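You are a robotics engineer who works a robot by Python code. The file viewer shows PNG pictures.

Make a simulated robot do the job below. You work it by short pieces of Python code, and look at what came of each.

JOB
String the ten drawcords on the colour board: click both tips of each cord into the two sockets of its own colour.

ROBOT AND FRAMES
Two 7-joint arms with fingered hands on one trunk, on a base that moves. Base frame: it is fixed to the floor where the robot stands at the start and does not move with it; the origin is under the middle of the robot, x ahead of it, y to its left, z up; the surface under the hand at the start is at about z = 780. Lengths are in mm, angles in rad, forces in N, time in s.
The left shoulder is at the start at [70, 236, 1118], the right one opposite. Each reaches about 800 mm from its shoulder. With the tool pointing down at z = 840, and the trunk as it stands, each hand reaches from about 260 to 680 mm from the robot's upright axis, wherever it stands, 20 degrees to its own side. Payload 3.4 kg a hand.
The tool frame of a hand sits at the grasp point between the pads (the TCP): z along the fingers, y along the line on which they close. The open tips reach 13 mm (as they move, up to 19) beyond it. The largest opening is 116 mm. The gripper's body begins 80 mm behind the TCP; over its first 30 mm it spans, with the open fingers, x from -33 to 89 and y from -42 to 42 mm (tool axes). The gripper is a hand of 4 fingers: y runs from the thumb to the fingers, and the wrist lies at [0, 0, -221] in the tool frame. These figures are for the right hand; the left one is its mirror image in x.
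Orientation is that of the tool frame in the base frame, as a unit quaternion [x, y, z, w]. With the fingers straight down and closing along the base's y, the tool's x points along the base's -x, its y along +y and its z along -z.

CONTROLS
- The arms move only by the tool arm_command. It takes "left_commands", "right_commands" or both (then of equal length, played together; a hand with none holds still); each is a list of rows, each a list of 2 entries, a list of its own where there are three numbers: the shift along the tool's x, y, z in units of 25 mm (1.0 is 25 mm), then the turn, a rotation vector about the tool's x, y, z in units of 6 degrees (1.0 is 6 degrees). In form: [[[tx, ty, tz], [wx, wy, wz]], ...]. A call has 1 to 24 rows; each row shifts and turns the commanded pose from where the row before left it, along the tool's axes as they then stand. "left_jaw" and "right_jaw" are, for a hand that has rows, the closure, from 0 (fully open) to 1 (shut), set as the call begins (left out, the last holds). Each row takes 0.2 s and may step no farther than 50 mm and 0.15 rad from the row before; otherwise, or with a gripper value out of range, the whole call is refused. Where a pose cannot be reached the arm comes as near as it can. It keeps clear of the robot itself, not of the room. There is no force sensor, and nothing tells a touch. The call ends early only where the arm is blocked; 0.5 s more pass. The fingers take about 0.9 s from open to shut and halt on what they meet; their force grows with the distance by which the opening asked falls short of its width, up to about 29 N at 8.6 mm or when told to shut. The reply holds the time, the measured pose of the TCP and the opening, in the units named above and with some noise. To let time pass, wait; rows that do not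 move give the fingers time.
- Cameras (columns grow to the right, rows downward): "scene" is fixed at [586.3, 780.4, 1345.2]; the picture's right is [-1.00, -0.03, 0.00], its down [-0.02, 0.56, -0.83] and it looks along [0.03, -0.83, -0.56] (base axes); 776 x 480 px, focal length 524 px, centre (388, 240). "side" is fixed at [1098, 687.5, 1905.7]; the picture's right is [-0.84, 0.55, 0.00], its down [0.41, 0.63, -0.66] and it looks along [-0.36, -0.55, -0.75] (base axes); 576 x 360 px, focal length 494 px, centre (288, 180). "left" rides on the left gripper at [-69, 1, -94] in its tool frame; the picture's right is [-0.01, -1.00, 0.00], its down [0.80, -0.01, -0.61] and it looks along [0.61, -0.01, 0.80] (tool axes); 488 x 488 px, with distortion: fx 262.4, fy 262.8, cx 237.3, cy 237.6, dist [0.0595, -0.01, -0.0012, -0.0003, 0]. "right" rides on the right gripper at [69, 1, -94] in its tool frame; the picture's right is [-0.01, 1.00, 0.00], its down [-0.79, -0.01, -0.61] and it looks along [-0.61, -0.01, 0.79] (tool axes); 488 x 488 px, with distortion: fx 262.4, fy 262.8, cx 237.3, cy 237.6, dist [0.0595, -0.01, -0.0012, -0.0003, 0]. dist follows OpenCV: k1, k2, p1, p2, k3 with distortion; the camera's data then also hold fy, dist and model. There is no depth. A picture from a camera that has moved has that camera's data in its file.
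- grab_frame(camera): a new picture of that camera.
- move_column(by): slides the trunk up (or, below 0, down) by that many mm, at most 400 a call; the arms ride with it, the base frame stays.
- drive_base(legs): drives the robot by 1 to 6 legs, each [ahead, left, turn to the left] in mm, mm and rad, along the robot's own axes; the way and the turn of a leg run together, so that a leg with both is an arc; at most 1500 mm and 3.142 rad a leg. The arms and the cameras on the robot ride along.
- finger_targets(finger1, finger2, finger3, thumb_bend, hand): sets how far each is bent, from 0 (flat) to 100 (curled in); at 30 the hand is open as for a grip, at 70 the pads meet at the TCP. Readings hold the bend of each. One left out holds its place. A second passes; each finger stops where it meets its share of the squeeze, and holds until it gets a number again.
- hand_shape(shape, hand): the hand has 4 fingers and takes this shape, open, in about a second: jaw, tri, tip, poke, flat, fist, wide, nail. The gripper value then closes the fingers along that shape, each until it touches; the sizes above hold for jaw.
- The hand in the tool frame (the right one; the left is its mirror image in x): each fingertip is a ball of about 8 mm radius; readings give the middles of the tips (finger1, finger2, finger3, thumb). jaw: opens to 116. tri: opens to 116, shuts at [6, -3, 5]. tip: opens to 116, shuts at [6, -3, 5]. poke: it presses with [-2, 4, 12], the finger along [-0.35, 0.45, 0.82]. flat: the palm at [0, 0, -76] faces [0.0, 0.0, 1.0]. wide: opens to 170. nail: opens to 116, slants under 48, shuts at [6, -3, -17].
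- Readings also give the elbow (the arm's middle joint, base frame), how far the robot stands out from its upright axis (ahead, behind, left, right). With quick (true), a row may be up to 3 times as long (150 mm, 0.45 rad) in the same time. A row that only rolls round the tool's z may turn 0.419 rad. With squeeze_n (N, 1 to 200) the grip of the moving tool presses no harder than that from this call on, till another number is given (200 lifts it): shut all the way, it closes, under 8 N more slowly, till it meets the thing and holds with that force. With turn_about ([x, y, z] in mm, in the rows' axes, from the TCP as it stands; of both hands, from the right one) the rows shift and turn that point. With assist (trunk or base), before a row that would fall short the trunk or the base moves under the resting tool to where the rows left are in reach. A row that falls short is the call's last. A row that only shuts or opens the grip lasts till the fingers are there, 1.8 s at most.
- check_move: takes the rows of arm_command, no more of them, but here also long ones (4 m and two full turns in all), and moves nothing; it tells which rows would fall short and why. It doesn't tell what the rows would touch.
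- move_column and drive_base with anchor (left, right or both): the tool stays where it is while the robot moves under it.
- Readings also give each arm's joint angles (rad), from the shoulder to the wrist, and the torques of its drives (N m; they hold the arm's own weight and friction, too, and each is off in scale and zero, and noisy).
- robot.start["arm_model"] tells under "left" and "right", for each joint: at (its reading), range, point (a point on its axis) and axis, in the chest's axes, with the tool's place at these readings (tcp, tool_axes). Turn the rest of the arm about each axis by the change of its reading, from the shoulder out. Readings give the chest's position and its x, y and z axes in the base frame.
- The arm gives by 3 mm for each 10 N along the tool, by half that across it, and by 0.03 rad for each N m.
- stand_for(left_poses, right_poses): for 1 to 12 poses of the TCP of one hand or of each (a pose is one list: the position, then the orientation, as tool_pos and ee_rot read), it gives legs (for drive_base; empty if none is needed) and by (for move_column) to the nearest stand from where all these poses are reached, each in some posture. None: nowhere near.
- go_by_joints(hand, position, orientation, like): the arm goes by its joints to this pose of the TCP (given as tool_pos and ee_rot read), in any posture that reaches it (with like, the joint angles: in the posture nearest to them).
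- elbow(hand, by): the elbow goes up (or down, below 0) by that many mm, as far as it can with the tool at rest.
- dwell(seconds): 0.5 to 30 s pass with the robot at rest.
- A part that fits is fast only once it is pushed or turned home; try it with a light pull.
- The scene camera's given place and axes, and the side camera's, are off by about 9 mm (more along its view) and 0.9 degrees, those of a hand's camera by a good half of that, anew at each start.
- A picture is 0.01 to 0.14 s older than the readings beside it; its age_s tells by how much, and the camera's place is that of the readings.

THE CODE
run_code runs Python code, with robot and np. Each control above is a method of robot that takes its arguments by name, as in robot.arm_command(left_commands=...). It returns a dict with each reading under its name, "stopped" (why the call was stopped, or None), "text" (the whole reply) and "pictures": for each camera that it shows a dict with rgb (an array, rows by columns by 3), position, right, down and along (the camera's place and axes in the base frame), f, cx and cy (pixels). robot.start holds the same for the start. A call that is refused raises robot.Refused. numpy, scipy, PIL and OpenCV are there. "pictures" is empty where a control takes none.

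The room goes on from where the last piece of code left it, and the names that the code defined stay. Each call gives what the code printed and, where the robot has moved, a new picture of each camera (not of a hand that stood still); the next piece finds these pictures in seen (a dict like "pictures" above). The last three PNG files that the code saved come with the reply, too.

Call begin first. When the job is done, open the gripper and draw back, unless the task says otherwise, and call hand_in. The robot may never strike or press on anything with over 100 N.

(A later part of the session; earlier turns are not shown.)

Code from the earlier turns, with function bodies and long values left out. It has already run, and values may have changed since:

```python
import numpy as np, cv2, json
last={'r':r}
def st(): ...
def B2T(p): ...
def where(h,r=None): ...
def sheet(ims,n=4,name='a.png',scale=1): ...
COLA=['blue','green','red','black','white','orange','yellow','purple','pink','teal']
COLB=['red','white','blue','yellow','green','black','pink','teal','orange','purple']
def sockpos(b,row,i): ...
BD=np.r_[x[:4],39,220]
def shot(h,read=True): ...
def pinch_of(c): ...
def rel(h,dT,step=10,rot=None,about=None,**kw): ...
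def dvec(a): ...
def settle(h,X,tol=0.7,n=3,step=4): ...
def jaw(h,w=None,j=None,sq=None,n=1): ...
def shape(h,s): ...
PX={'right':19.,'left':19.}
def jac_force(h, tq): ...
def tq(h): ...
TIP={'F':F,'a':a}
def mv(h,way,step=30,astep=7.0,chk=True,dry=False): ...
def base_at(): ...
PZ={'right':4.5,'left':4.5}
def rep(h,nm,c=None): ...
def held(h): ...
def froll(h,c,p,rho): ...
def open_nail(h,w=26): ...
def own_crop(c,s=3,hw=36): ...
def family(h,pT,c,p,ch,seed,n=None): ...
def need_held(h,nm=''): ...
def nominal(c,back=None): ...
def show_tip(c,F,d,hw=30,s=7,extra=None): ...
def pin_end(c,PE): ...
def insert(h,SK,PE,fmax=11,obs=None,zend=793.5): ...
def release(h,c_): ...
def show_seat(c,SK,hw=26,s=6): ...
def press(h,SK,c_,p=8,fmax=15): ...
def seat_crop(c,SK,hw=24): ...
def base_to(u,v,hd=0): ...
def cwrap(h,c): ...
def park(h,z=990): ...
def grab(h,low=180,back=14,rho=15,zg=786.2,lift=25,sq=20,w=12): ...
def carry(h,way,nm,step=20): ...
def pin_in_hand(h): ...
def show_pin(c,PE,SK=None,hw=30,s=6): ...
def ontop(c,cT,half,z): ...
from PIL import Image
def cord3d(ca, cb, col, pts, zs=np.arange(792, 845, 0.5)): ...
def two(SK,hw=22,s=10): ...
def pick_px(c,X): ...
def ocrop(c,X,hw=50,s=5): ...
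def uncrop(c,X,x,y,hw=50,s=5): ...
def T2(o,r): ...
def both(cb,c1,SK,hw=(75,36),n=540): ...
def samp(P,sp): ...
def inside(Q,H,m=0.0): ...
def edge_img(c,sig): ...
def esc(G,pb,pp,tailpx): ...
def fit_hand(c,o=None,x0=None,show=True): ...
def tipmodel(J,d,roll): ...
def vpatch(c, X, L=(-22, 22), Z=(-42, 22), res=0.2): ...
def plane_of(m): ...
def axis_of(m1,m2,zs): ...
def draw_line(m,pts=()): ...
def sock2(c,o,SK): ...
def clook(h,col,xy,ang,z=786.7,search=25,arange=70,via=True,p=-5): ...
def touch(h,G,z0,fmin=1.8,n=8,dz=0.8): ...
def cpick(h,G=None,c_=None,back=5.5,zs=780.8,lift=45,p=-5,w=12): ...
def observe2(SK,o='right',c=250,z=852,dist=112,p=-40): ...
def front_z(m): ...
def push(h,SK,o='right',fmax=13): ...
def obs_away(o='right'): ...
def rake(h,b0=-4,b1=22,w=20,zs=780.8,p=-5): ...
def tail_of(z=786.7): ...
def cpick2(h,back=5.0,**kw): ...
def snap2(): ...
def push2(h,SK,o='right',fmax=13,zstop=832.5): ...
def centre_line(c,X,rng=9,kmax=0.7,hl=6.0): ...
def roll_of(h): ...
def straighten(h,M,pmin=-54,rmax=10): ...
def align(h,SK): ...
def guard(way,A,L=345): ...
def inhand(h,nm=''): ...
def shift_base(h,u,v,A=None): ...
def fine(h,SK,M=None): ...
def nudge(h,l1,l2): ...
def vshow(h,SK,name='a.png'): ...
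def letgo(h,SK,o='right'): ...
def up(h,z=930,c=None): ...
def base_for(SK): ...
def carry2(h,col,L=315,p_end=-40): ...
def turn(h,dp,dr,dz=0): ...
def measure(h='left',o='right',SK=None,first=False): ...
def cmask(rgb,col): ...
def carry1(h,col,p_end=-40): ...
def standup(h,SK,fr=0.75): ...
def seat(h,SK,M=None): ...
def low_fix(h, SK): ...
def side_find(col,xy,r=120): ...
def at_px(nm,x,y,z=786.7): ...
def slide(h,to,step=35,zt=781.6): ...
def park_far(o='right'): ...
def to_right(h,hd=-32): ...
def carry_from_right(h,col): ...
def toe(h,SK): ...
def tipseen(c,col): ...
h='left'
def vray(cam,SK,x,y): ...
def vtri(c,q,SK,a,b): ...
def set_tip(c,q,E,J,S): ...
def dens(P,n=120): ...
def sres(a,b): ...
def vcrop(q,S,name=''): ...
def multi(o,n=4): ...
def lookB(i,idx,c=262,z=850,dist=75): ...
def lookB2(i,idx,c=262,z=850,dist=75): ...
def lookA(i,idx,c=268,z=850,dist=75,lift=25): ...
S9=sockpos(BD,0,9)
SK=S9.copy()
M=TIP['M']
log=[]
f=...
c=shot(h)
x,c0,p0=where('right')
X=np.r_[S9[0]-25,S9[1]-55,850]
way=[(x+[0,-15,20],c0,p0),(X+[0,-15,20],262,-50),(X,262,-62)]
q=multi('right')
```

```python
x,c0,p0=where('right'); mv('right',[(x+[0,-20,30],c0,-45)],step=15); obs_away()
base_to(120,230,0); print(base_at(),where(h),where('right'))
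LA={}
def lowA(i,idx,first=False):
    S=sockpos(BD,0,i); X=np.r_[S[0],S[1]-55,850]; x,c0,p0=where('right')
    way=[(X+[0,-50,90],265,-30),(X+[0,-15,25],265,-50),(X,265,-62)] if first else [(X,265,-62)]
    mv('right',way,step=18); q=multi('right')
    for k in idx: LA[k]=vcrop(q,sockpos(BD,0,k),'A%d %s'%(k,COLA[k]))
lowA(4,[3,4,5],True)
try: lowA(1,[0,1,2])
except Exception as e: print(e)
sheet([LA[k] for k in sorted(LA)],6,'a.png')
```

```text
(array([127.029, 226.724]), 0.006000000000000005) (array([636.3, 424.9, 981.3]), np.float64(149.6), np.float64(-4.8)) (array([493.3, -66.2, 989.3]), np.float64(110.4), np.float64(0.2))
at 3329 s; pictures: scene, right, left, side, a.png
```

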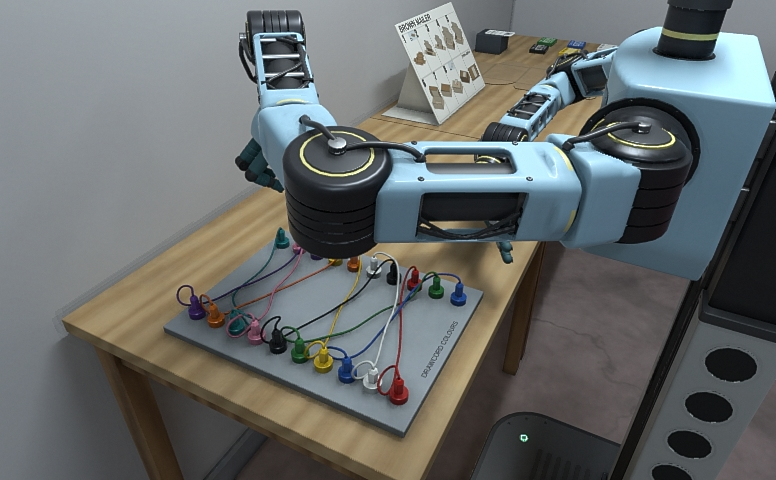

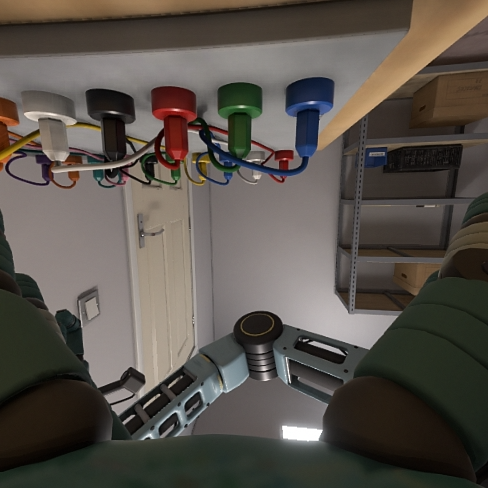

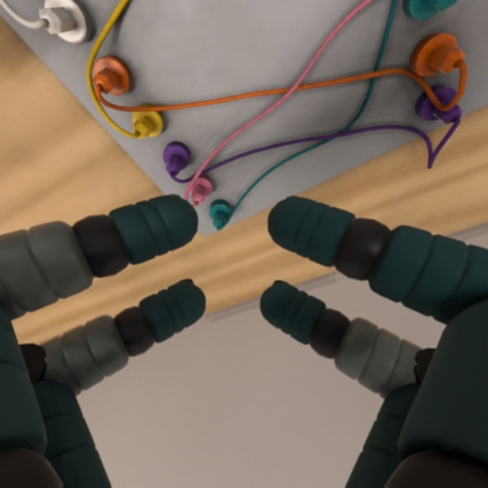

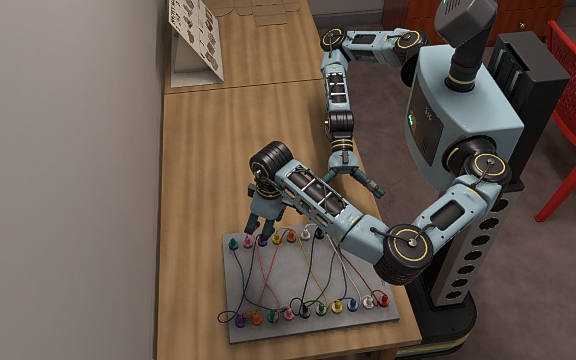

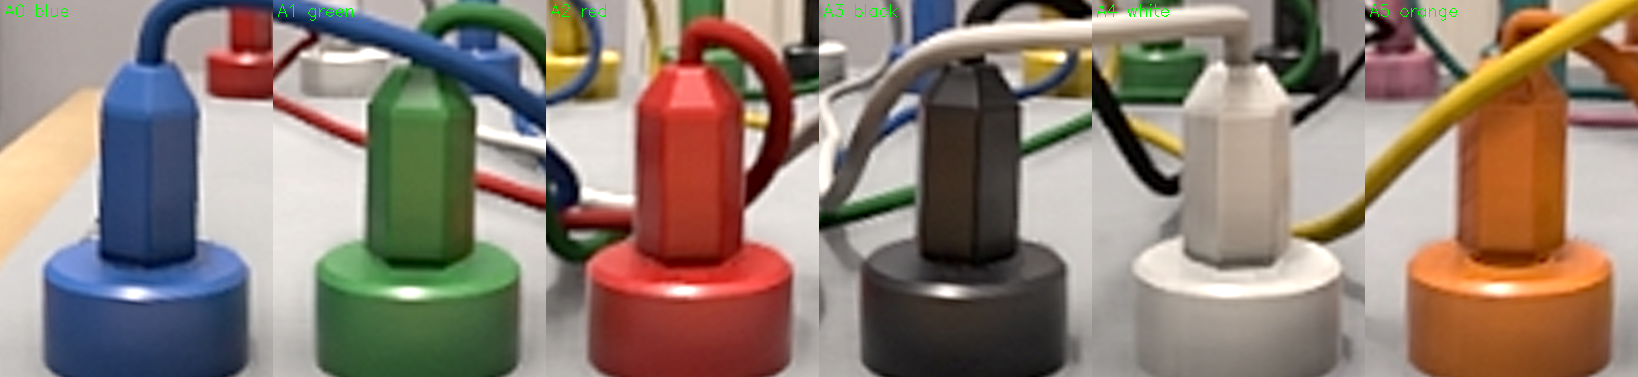

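```python
S=sockpos(BD,0,5); mv('right',[(np.r_[S[0],S[1]-45,848],268,-66)],step=18); q=multi('right',6); print(B2T(q['position']).round(1))
sheet([cv2.resize(vcrop(q,sockpos(BD,0,k),'A%d'%k),None,fx=1.4,fy=1.4) for k in (4,5,6)],3,'a.png')
```

```text
[578.2 183.1 839.8]
at 3332 s; pictures: scene, right, side, a.png
```

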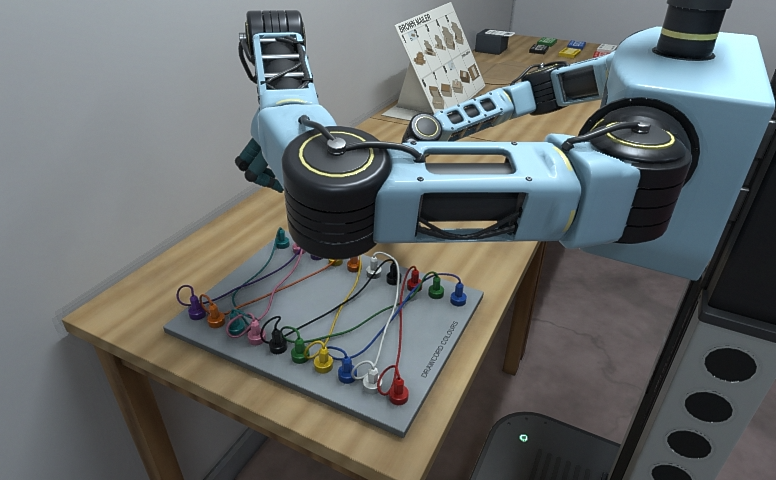

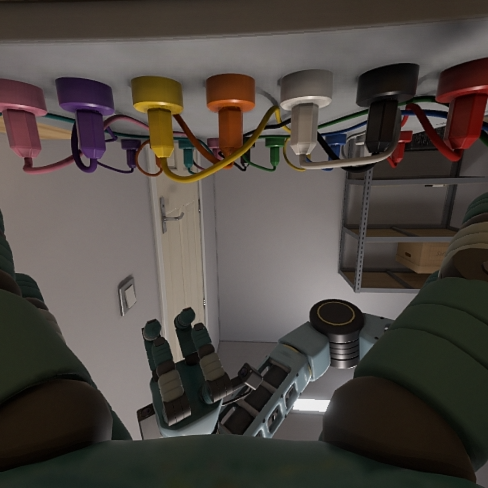

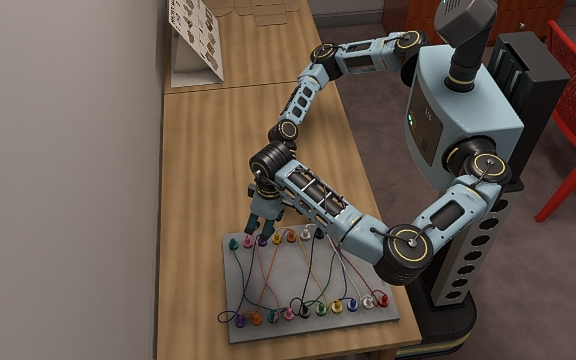

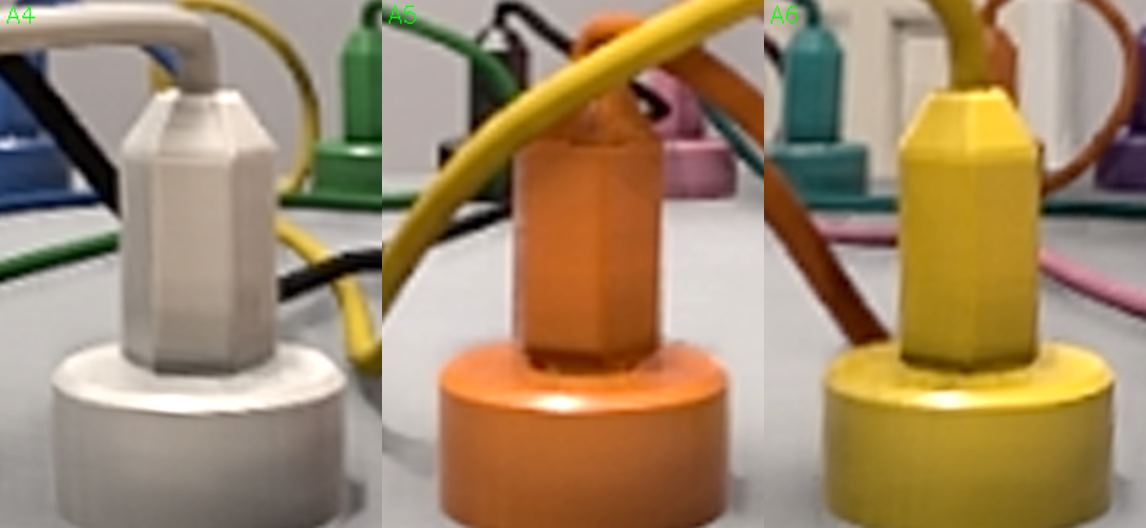

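```python
def hover_over(SK,c_=112,co=235):
    x,c0,p0=where('right')
    if x[2]<900:
        mv('right',[(x+[0,-20,30],c0,-45)],step=15); obs_away()
    b,_=base_at(); tu,tv=base_for(SK)
    mv(h,[((SK[0]+b[0]-tu,SK[1]+b[1]-tv,975),150,-10)],step=20); base_to(tu,tv,0); print(base_at(),where(h))
    jaw(h,14,sq=200); PX[h]=19.; PZ[h]=-9.
    mv(h,[((SK[0],SK[1],900),c_,-28),((SK[0],SK[1],852),c_,-28)],step=15)
    try: observe2(SK,c=co)
    except Exception as e: print(e); observe2(SK)
    c=settle(h,[SK[0],SK[1],848],tol=0.8); vshow(h,SK)
    c=shot(h); q=shot('right',read=False); sheet([ocrop(c,SK+[0,0,28],90,2.8),ocrop(q,SK+[0,0,28],42,6)],2,'b.png'); print(pinch_of(c).round(1),SK)
SK=sockpos(BD,0,5); hover_over(SK,108)
```

```text
(array([118.522, 153.982]), 0.0030000000000000027) (array([588. , 340. , 973.6]), np.float64(150.0), np.float64(-10.1))
[587.1 338.1 847.2] [587.448 338.744 804.556]
at 3356 s; pictures: scene, right, left, side, a.png, b.png
```

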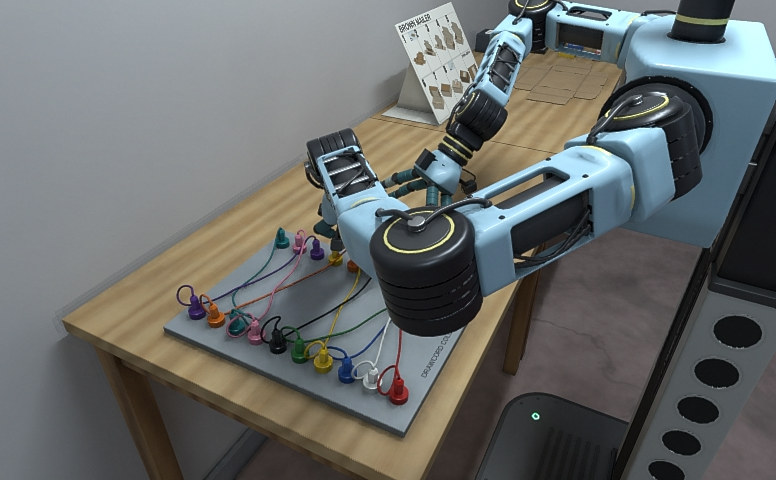

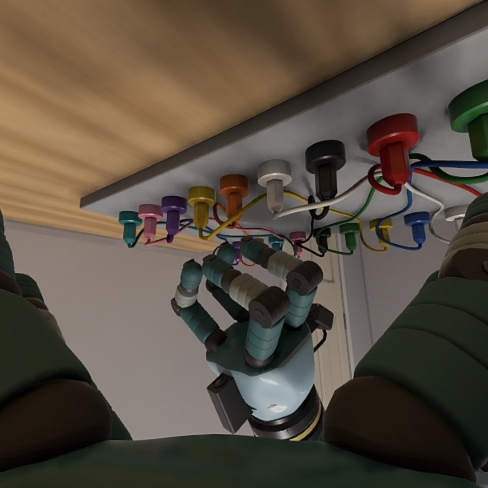

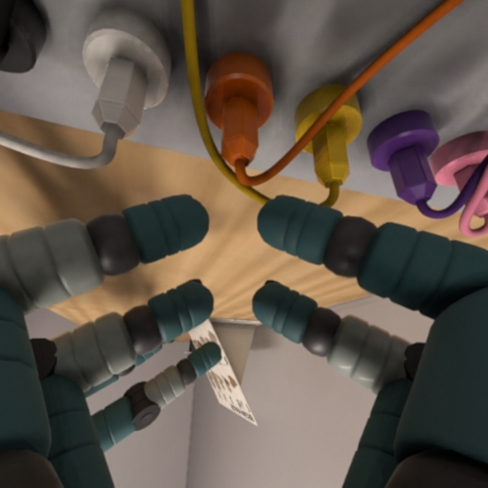

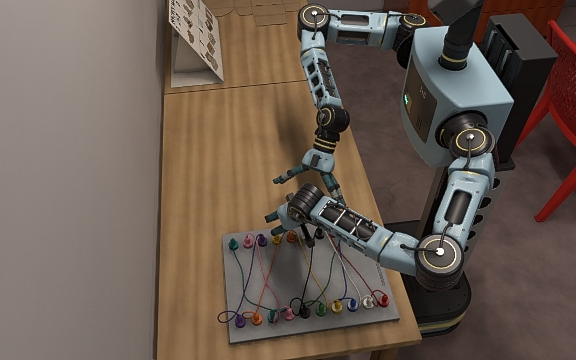

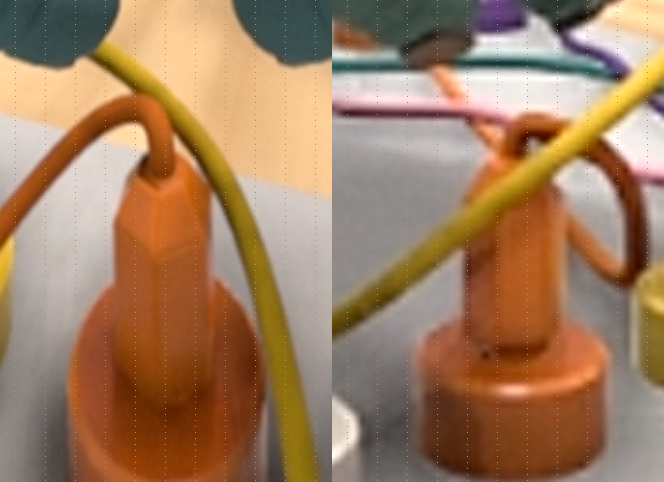

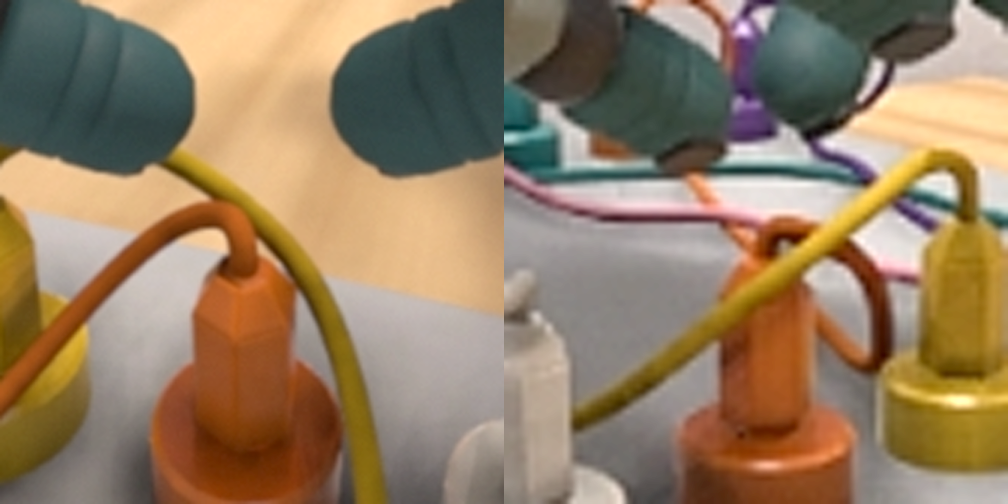

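```python
c=shot(h); q=shot('right',read=False); M=TIP['M']; M['c']=c; M['q']=q; M['J']=np.r_[SK[:2],832]; x0=pinch_of(c)
nudge(h,-2.2,1.2); c=shot(h); XY=pinch_of(c)[:2]; print(x0.round(1),XY.round(1))
c=settle(h,[XY[0],XY[1],838],tol=0.8); c=settle(h,[XY[0],XY[1],833.2],tol=0.6); st(); TIP['t0']=tq(h); print(pinch_of(c).round(1)); vshow(h,SK,'b.png')
jaw(h,j=1,sq=15); st(); vshow(h,SK); c=shot(h); print(pinch_of(c).round(1),jac_force(h,tq(h)-TIP['t0']).round(1),c['tips'][[0,3]])
```

```text
nudge [2.1 0.8]
[587.1 338.1 847.2] [588.  338.1]
[587.5 338.2 833.1]
[588.3 338.6 833.1] [0.1 0.1 2.1] [[-19.4   6.8 -15.4]
 [-19.2  -3.3 -16.2]]
at 3367 s; pictures: scene, left, side, b.png, a.png
```

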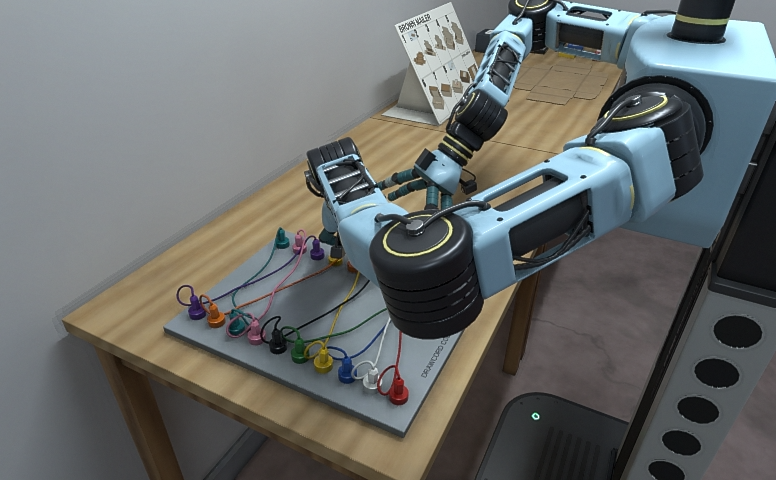

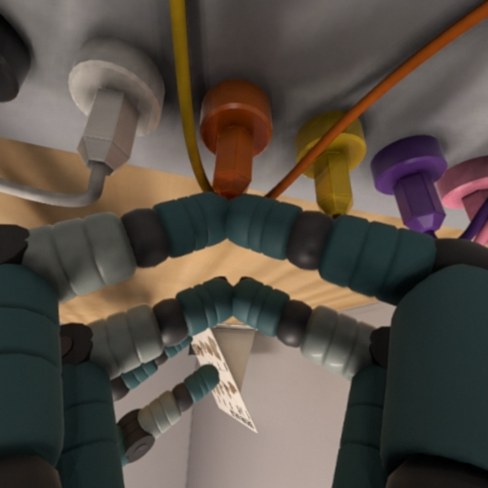

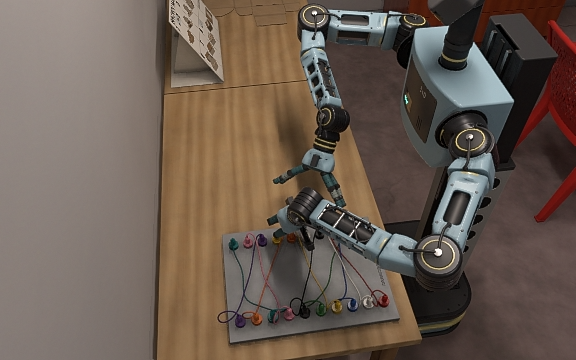

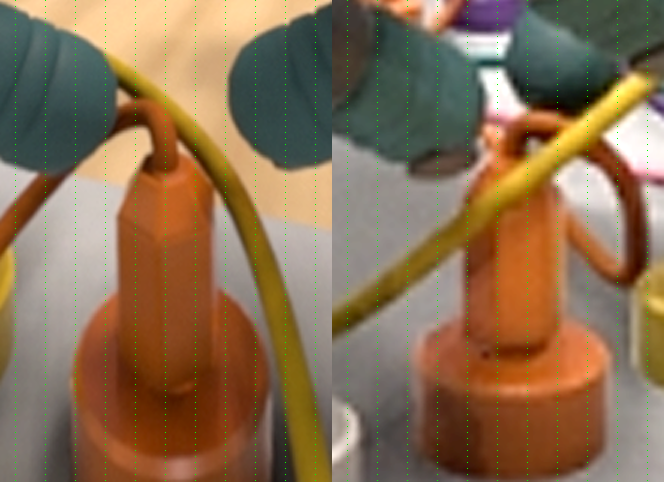

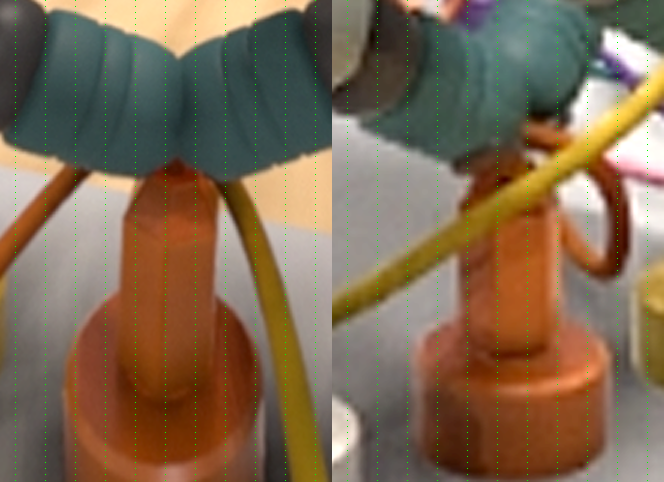

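```python
def repush(SK,fmax=16):
    log=[]
    for k in range(14):
        rel(h,[0,0,-1.0]); c=shot(h); f=jac_force(h,tq(h)-TIP['t0']); x=pinch_of(c); log.append((round(float(x[2]),1),round(float(f[2]),1)))
        if f[2]>fmax or x[2]<826: break
    print(log,f.round(1)); TIP['f']=f[2]; vshow(h,SK)
    c=shot(h); q=shot('right',read=False); TIP['pim']=[ocrop(c,SK+[0,0,14],75,2),ocrop(q,SK+[0,0,14],30,5)]
c=shot(h); q=shot('right',read=False); M['c']=c; M['q']=q; nudge(h,-0.8,0.6)
repush(SK)
```

```text
nudge [0.8 0.1]
[(833.5, 3.8), (832.9, 6.0), (832.7, 7.0), (832.7, 9.0), (832.5, 11.7), (832.5, 11.4), (832.1, 16.2)] [-0.4  0.6 16.2]
at 3375 s; pictures: scene, side, a.png
```

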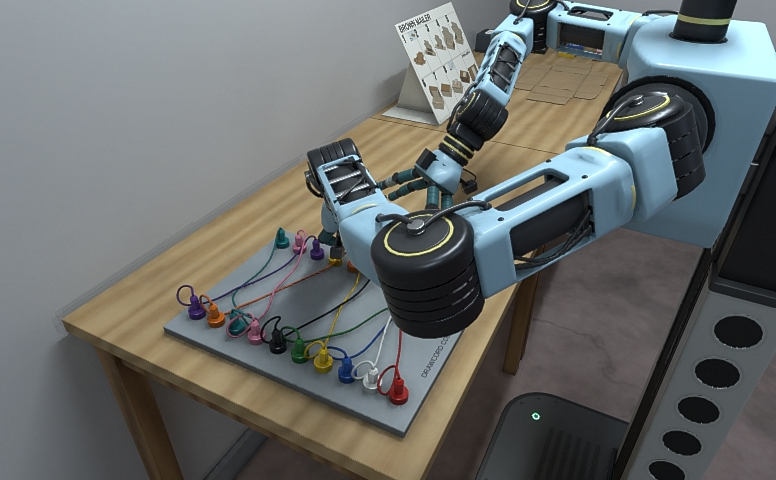

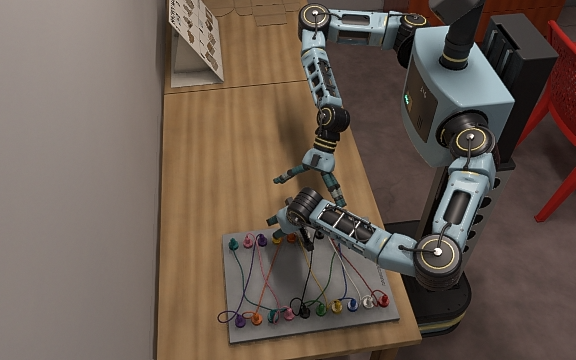

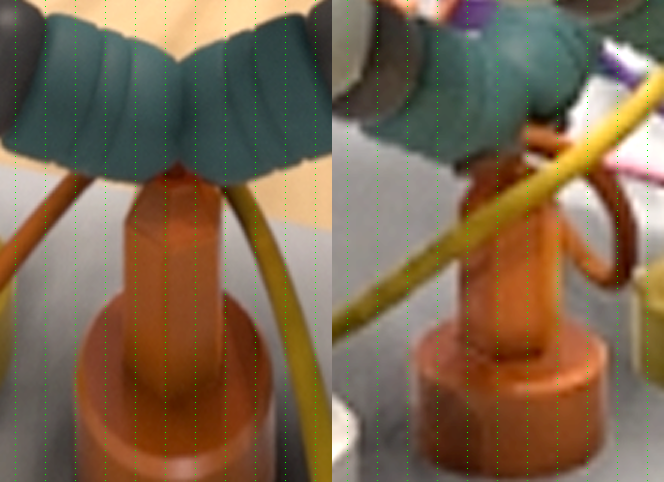

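```python
q=multi('right',6); c=multi(h,3)
sheet([cv2.resize(vcrop(q,sockpos(BD,0,k),'A%d'%k),None,fx=1.3,fy=1.3) for k in (4,5,6)]+[cv2.resize(vcrop(c,SK,'own'),None,fx=1.3,fy=1.3)],4,'a.png')
print(jac_force(h,tq(h)-TIP['t0']).round(1),c['tips'])
```

```text
[-1.8  0.9 14.6] [[-19.    9.1 -15.5]
 [ 19.    5.8 -15.6]
 [ 19.1  -6.5 -15.8]
 [-19.3  -3.9 -17.2]]
at 3376 s; pictures: scene, side, a.png
```

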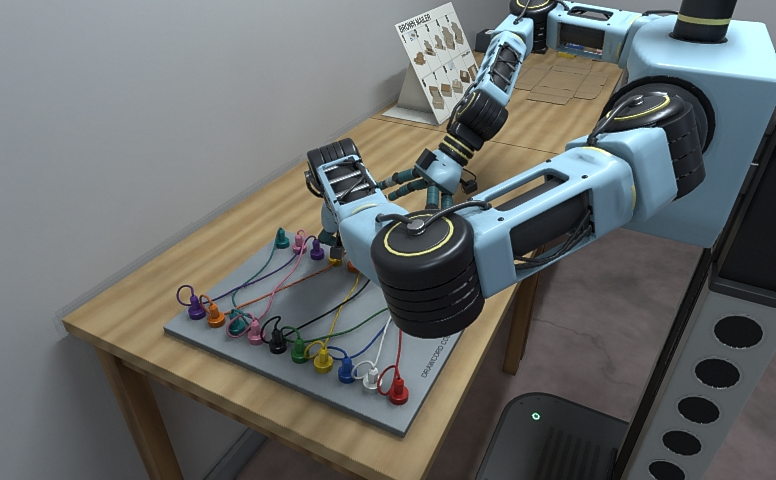

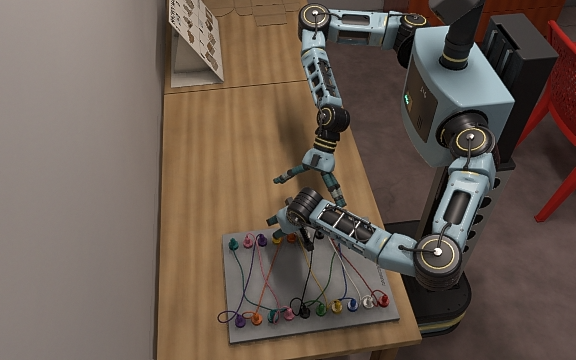

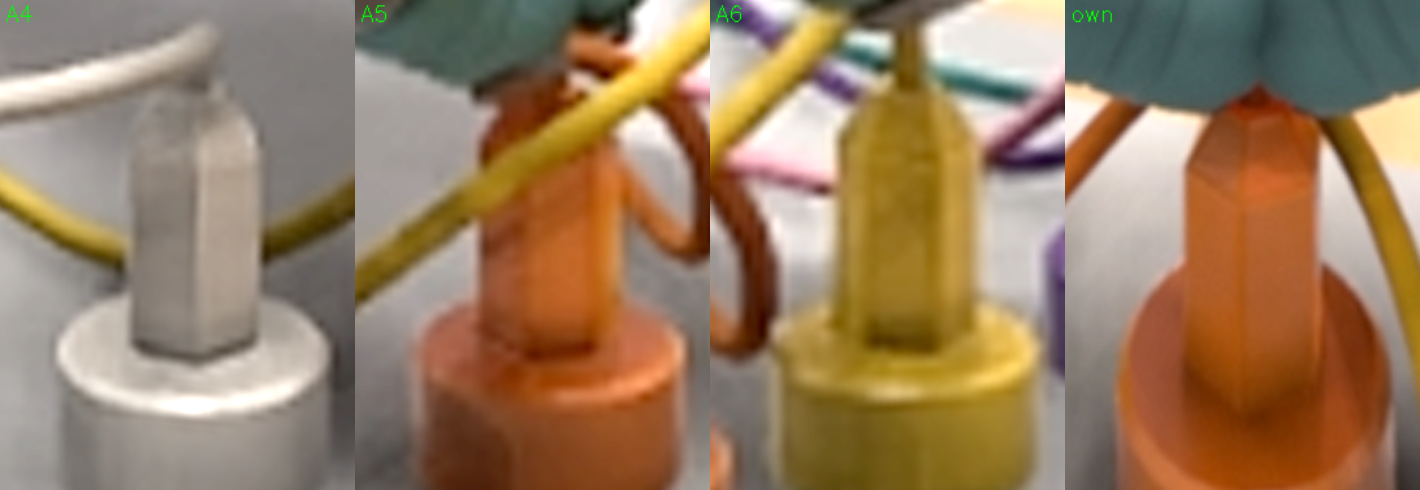

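```python
print(letgo(h,SK))
up(h,980,150)
x,c0,p0=where('right'); S=sockpos(BD,0,5); X=np.r_[S[0],S[1]-45,848]
mv('right',[(x+[0,-15,20],c0,p0),(X+[0,-25,20],265,-50),(X,268,-66)],step=18); q=multi('right',6)
sheet([cv2.resize(vcrop(q,sockpos(BD,0,k),'A%d'%k),None,fx=1.2,fy=1.2) for k in (3,4,5,6,7)],5,'a.png')
```

```text
pull [(833.1, 6.2), (833.4, 2.9), (833.4, 3.2), (833.2, 0.8), (833.2, 0.5), (833.3, -0.4), (836.1, -0.2), (836.7, 0.3), (837.4, 0.1), (839.4, 0.1), (839.9, 0.1), (840.2, -0.0)]
False
at 3401 s; pictures: scene, right, left, side, b.png, a.png
```

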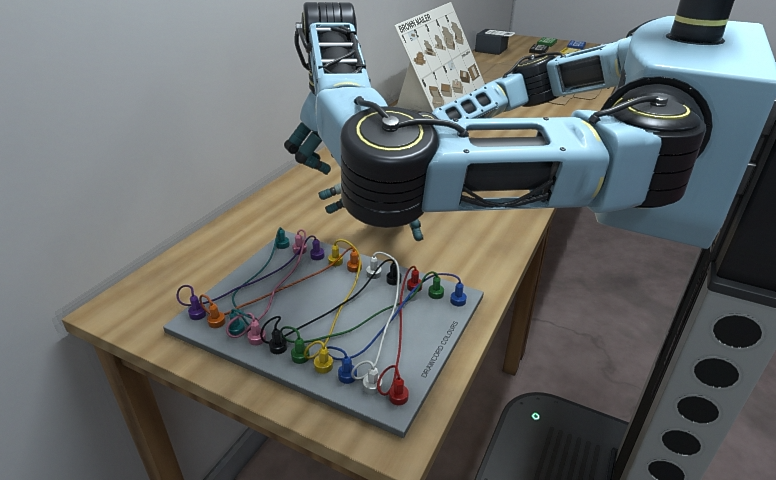

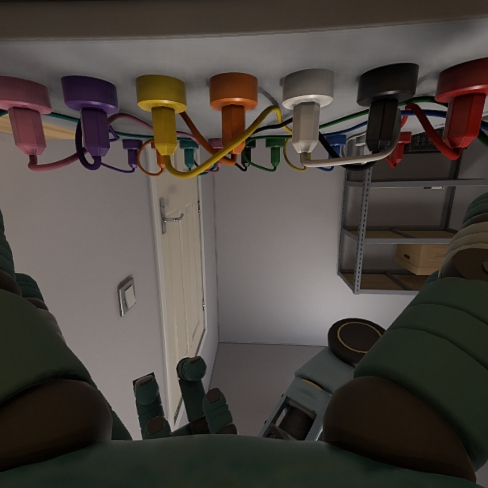

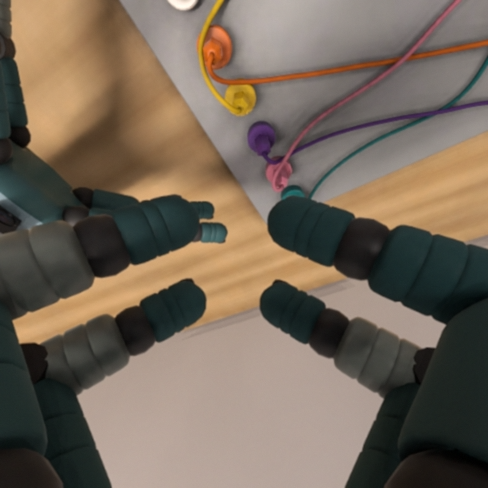

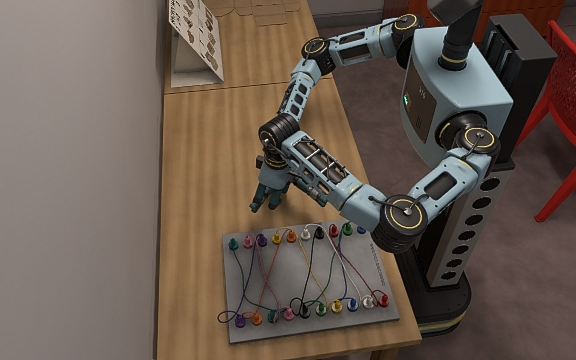

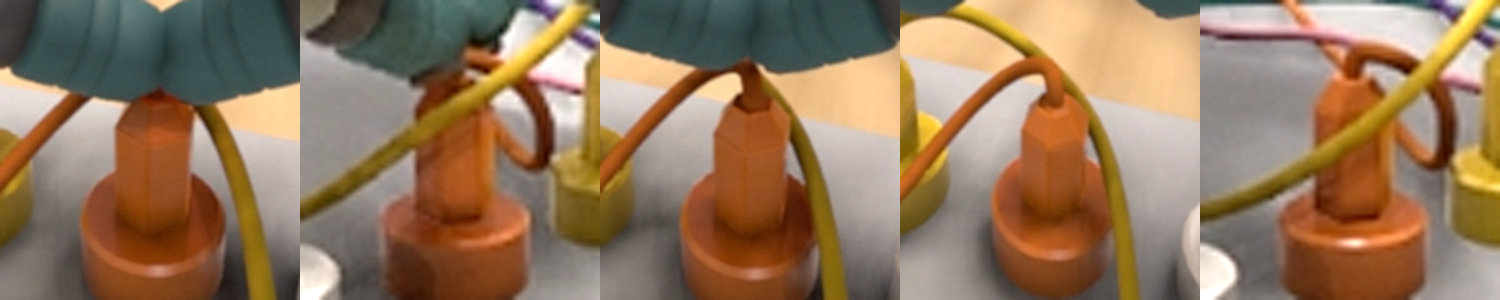

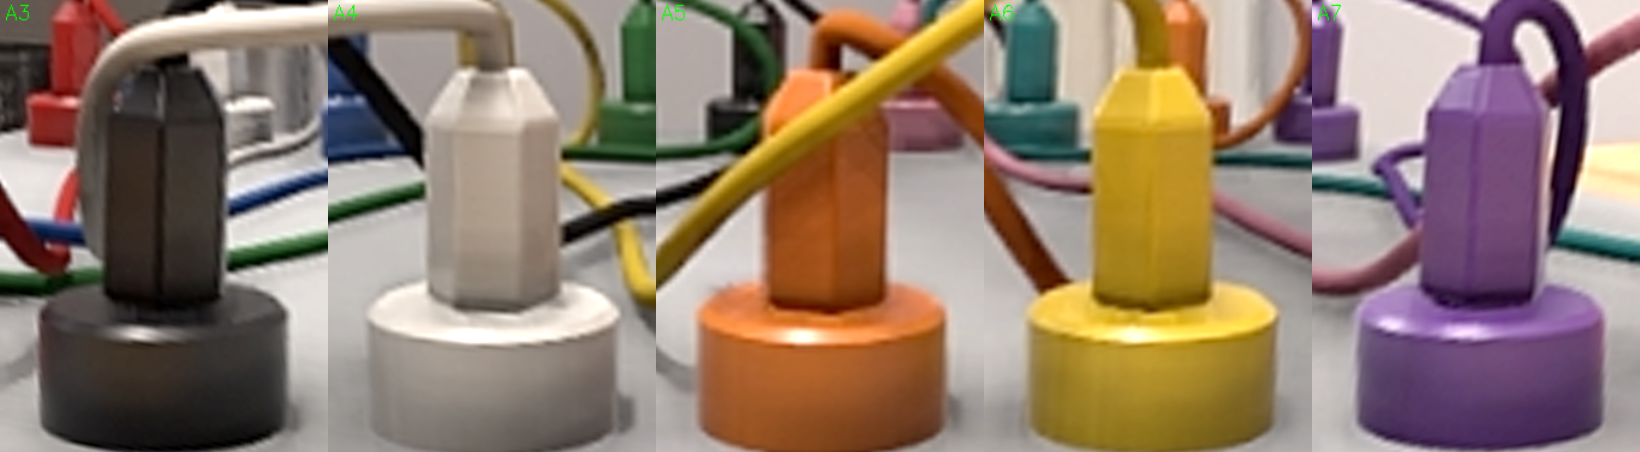

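```python
x,c0,p0=where('right'); mv('right',[(x+[0,-20,30],c0,-45)],step=15); obs_away()
b,_=base_at(); mv(h,[((b[0]+400,b[1]+330,985),150,-10)],step=25)
base_to(170,300,0); print(base_at(),where(h),where('right'))
shape(h,'wide'); jaw(h,j=0,sq=200); PZ[h]=4.5; PX[h]=19.
for i in (1,4,7,9):
    S=sockpos(BD,1,i)
    for cc_ in (95,110):
        X=np.r_[S[:2],850]+55*dvec(cc_)
        print(i,cc_,mv(h,[(X+[0,30,90],cc_+15,-30),(X,cc_,-62)],dry=True))
```

```text
(array([167.481, 297.017]), 0.013000000000000012) (array([568.8, 629.3, 984.2]), np.float64(150.0), np.float64(-10.1)) (array([540.2,   1.1, 993.7]), np.float64(110.3), np.float64(-0.3))
1 95 True
CHECK: left hand would fall short: row 5, 6 (row 5: joint 4 at its end (1 is at the shoulder); short by 20.0 mm and 0.07 rad; another posture of the arm reaches the last pose; with assist the robot looks for a place from which the rows are in reach)
1 110 False
4 95 True
4 110 True
CHECK: left hand would fall short: row 13 (row 13: joint 7 at its end (1 is at the shoulder); short by 6.0 mm and 0.052 rad; another posture of the arm reaches the last pose; with assist the robot looks for a place from which the rows are in reach)
7 95 False
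7 110 True
CHECK: left hand would fall short: row 11, 12, 13 (row 11: joint 7 at its end (1 is at the shoulder); short by 4.0 mm and 0.017 rad; another posture of the arm reaches the last pose; with assist the robot looks for a place from which the rows are in reach)
9 95 False
9 110 True
at 3415 s; pictures: scene, right, left, side
```

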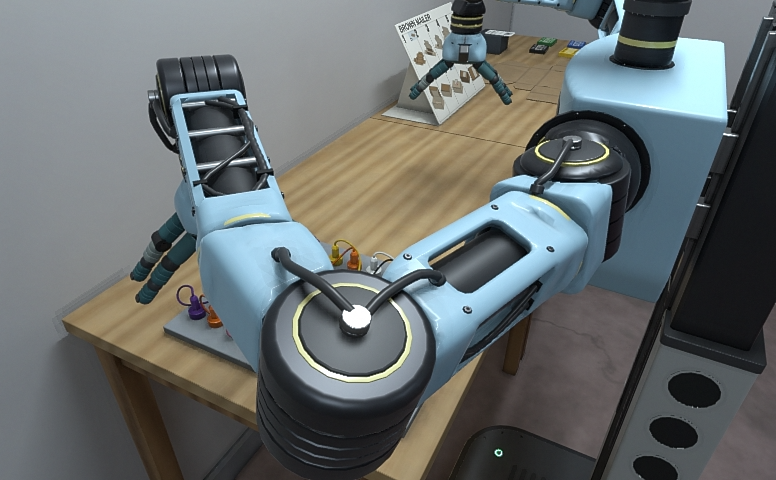

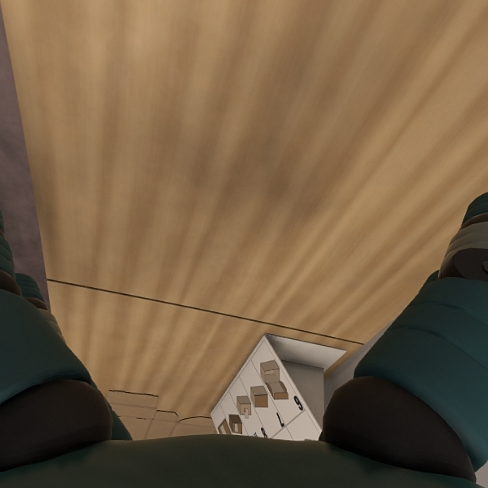

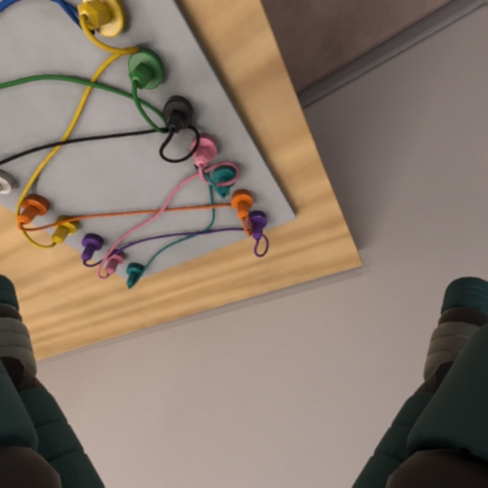

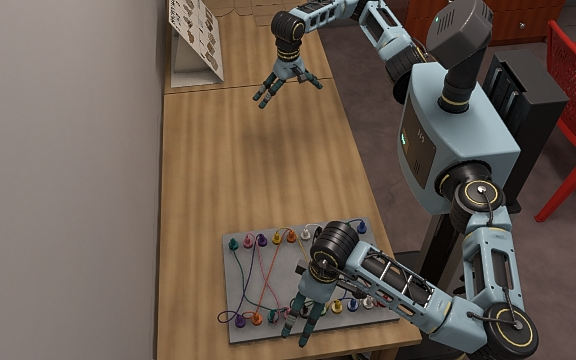

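```python
LB={}
def lowB(i,idx,cc_=108,first=False,dist=62,z=853):
    S=sockpos(BD,1,i); X=np.r_[S[:2],z]+dist*dvec(cc_)
    way=[(X+[0,30,90],cc_+15,-30),(X+[0,10,25],cc_,-55),(X,cc_,-65)] if first else [(X,cc_,-65)]
    mv(h,way,step=18); q=multi(h,5)
    for k in idx: LB[k]=vcrop(q,sockpos(BD,1,k),'B%d %s'%(k,COLB[k]))
lowB(6,[4,5,6],first=True)
for a in [(9,[7,8,9],112),(4,[2,3],102),(2,[0,1],98)]:
    try: lowB(*a)
    except Exception as e: print(a,e)
sheet([LB[k] for k in sorted(LB)],5,'a.png')
```

```text
at 3427 s; pictures: scene, left, side, a.png
```

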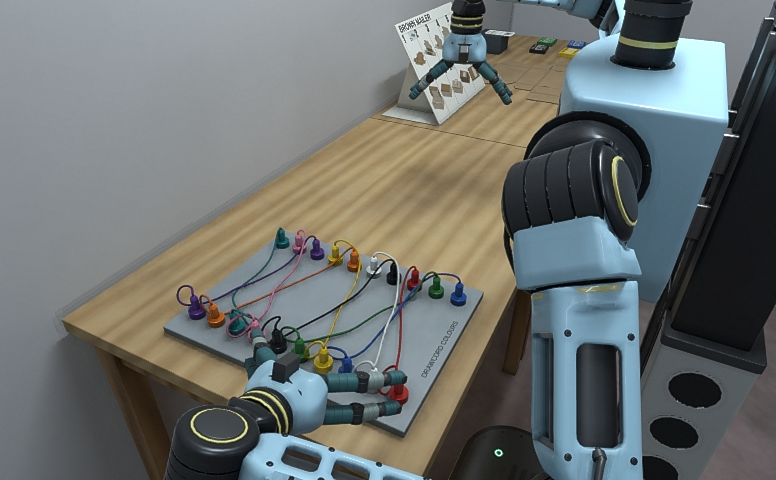

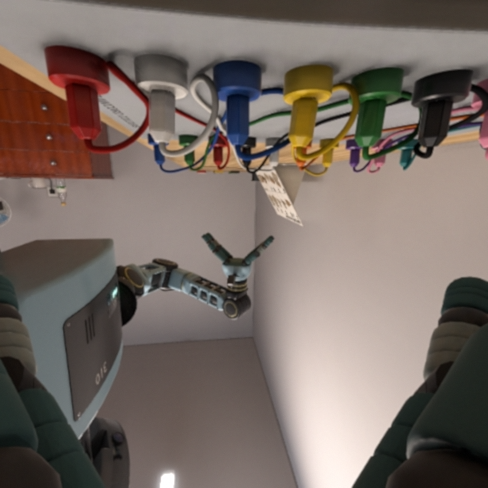

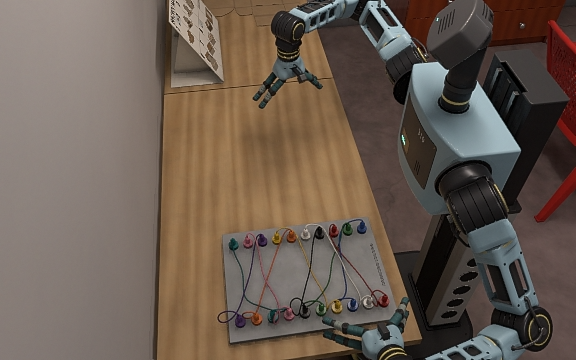

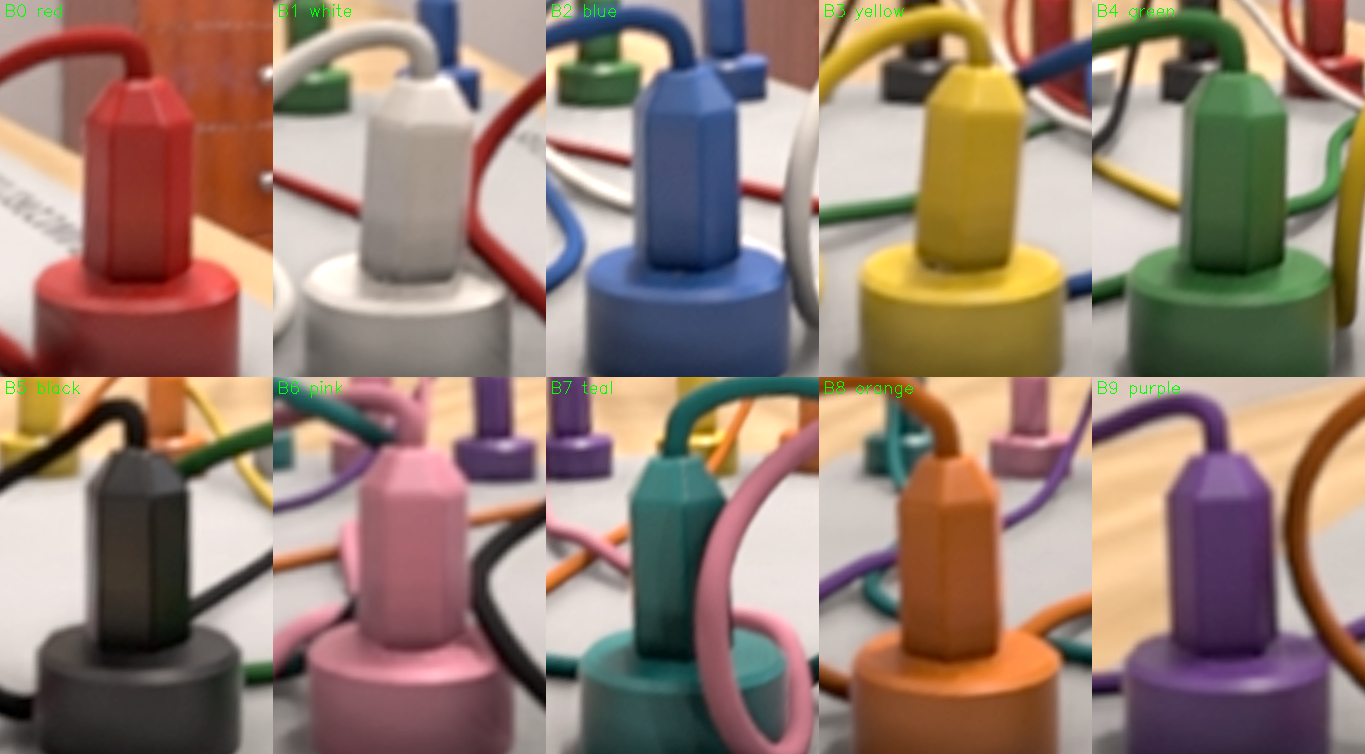

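```python
x,c0,p0=where(h); mv(h,[(x+[0,15,40],c0,-50),(x+[30,20,130],c0+25,-20)],step=18)
b,_=base_at(); mv(h,[((b[0]+400,b[1]+300,1000),150,-10)],step=25)
for k in ('left','right'):
    shape(k,'jaw'); jaw(k,j=0,sq=200)
base_to(0,60,0); robot.dwell(seconds=5); print(base_at(),where('left'),where('right'),last['r']['left_gripper_width'],last['r']['right_gripper_width'])
a=robot.grab_frame(camera='scene')['pictures']['scene']['rgb']; s=robot.grab_frame(camera='side')['pictures']['side']['rgb']
a0=robot.start['pictures']['scene']['rgb']; s0=robot.start['pictures']['side']['rgb']
Image.fromarray(np.hstack([a0,a])).save('a.png'); Image.fromarray(np.hstack([s0,s])).save('b.png')
Image.fromarray(a[210:445,150:500]).resize((1225,822),Image.BICUBIC).save('c.png')
```

```text
(array([-3.589, 61.457]), 0.019000000000000017) (array([395.1, 361.2, 999.3]), np.float64(150.0), np.float64(-10.0)) (array([ 374.7, -236.2,  992.3]), np.float64(110.5), np.float64(-0.1)) 114.7 115.7
at 3443 s; pictures: scene, right, left, side, a.png, b.png, c.png
```

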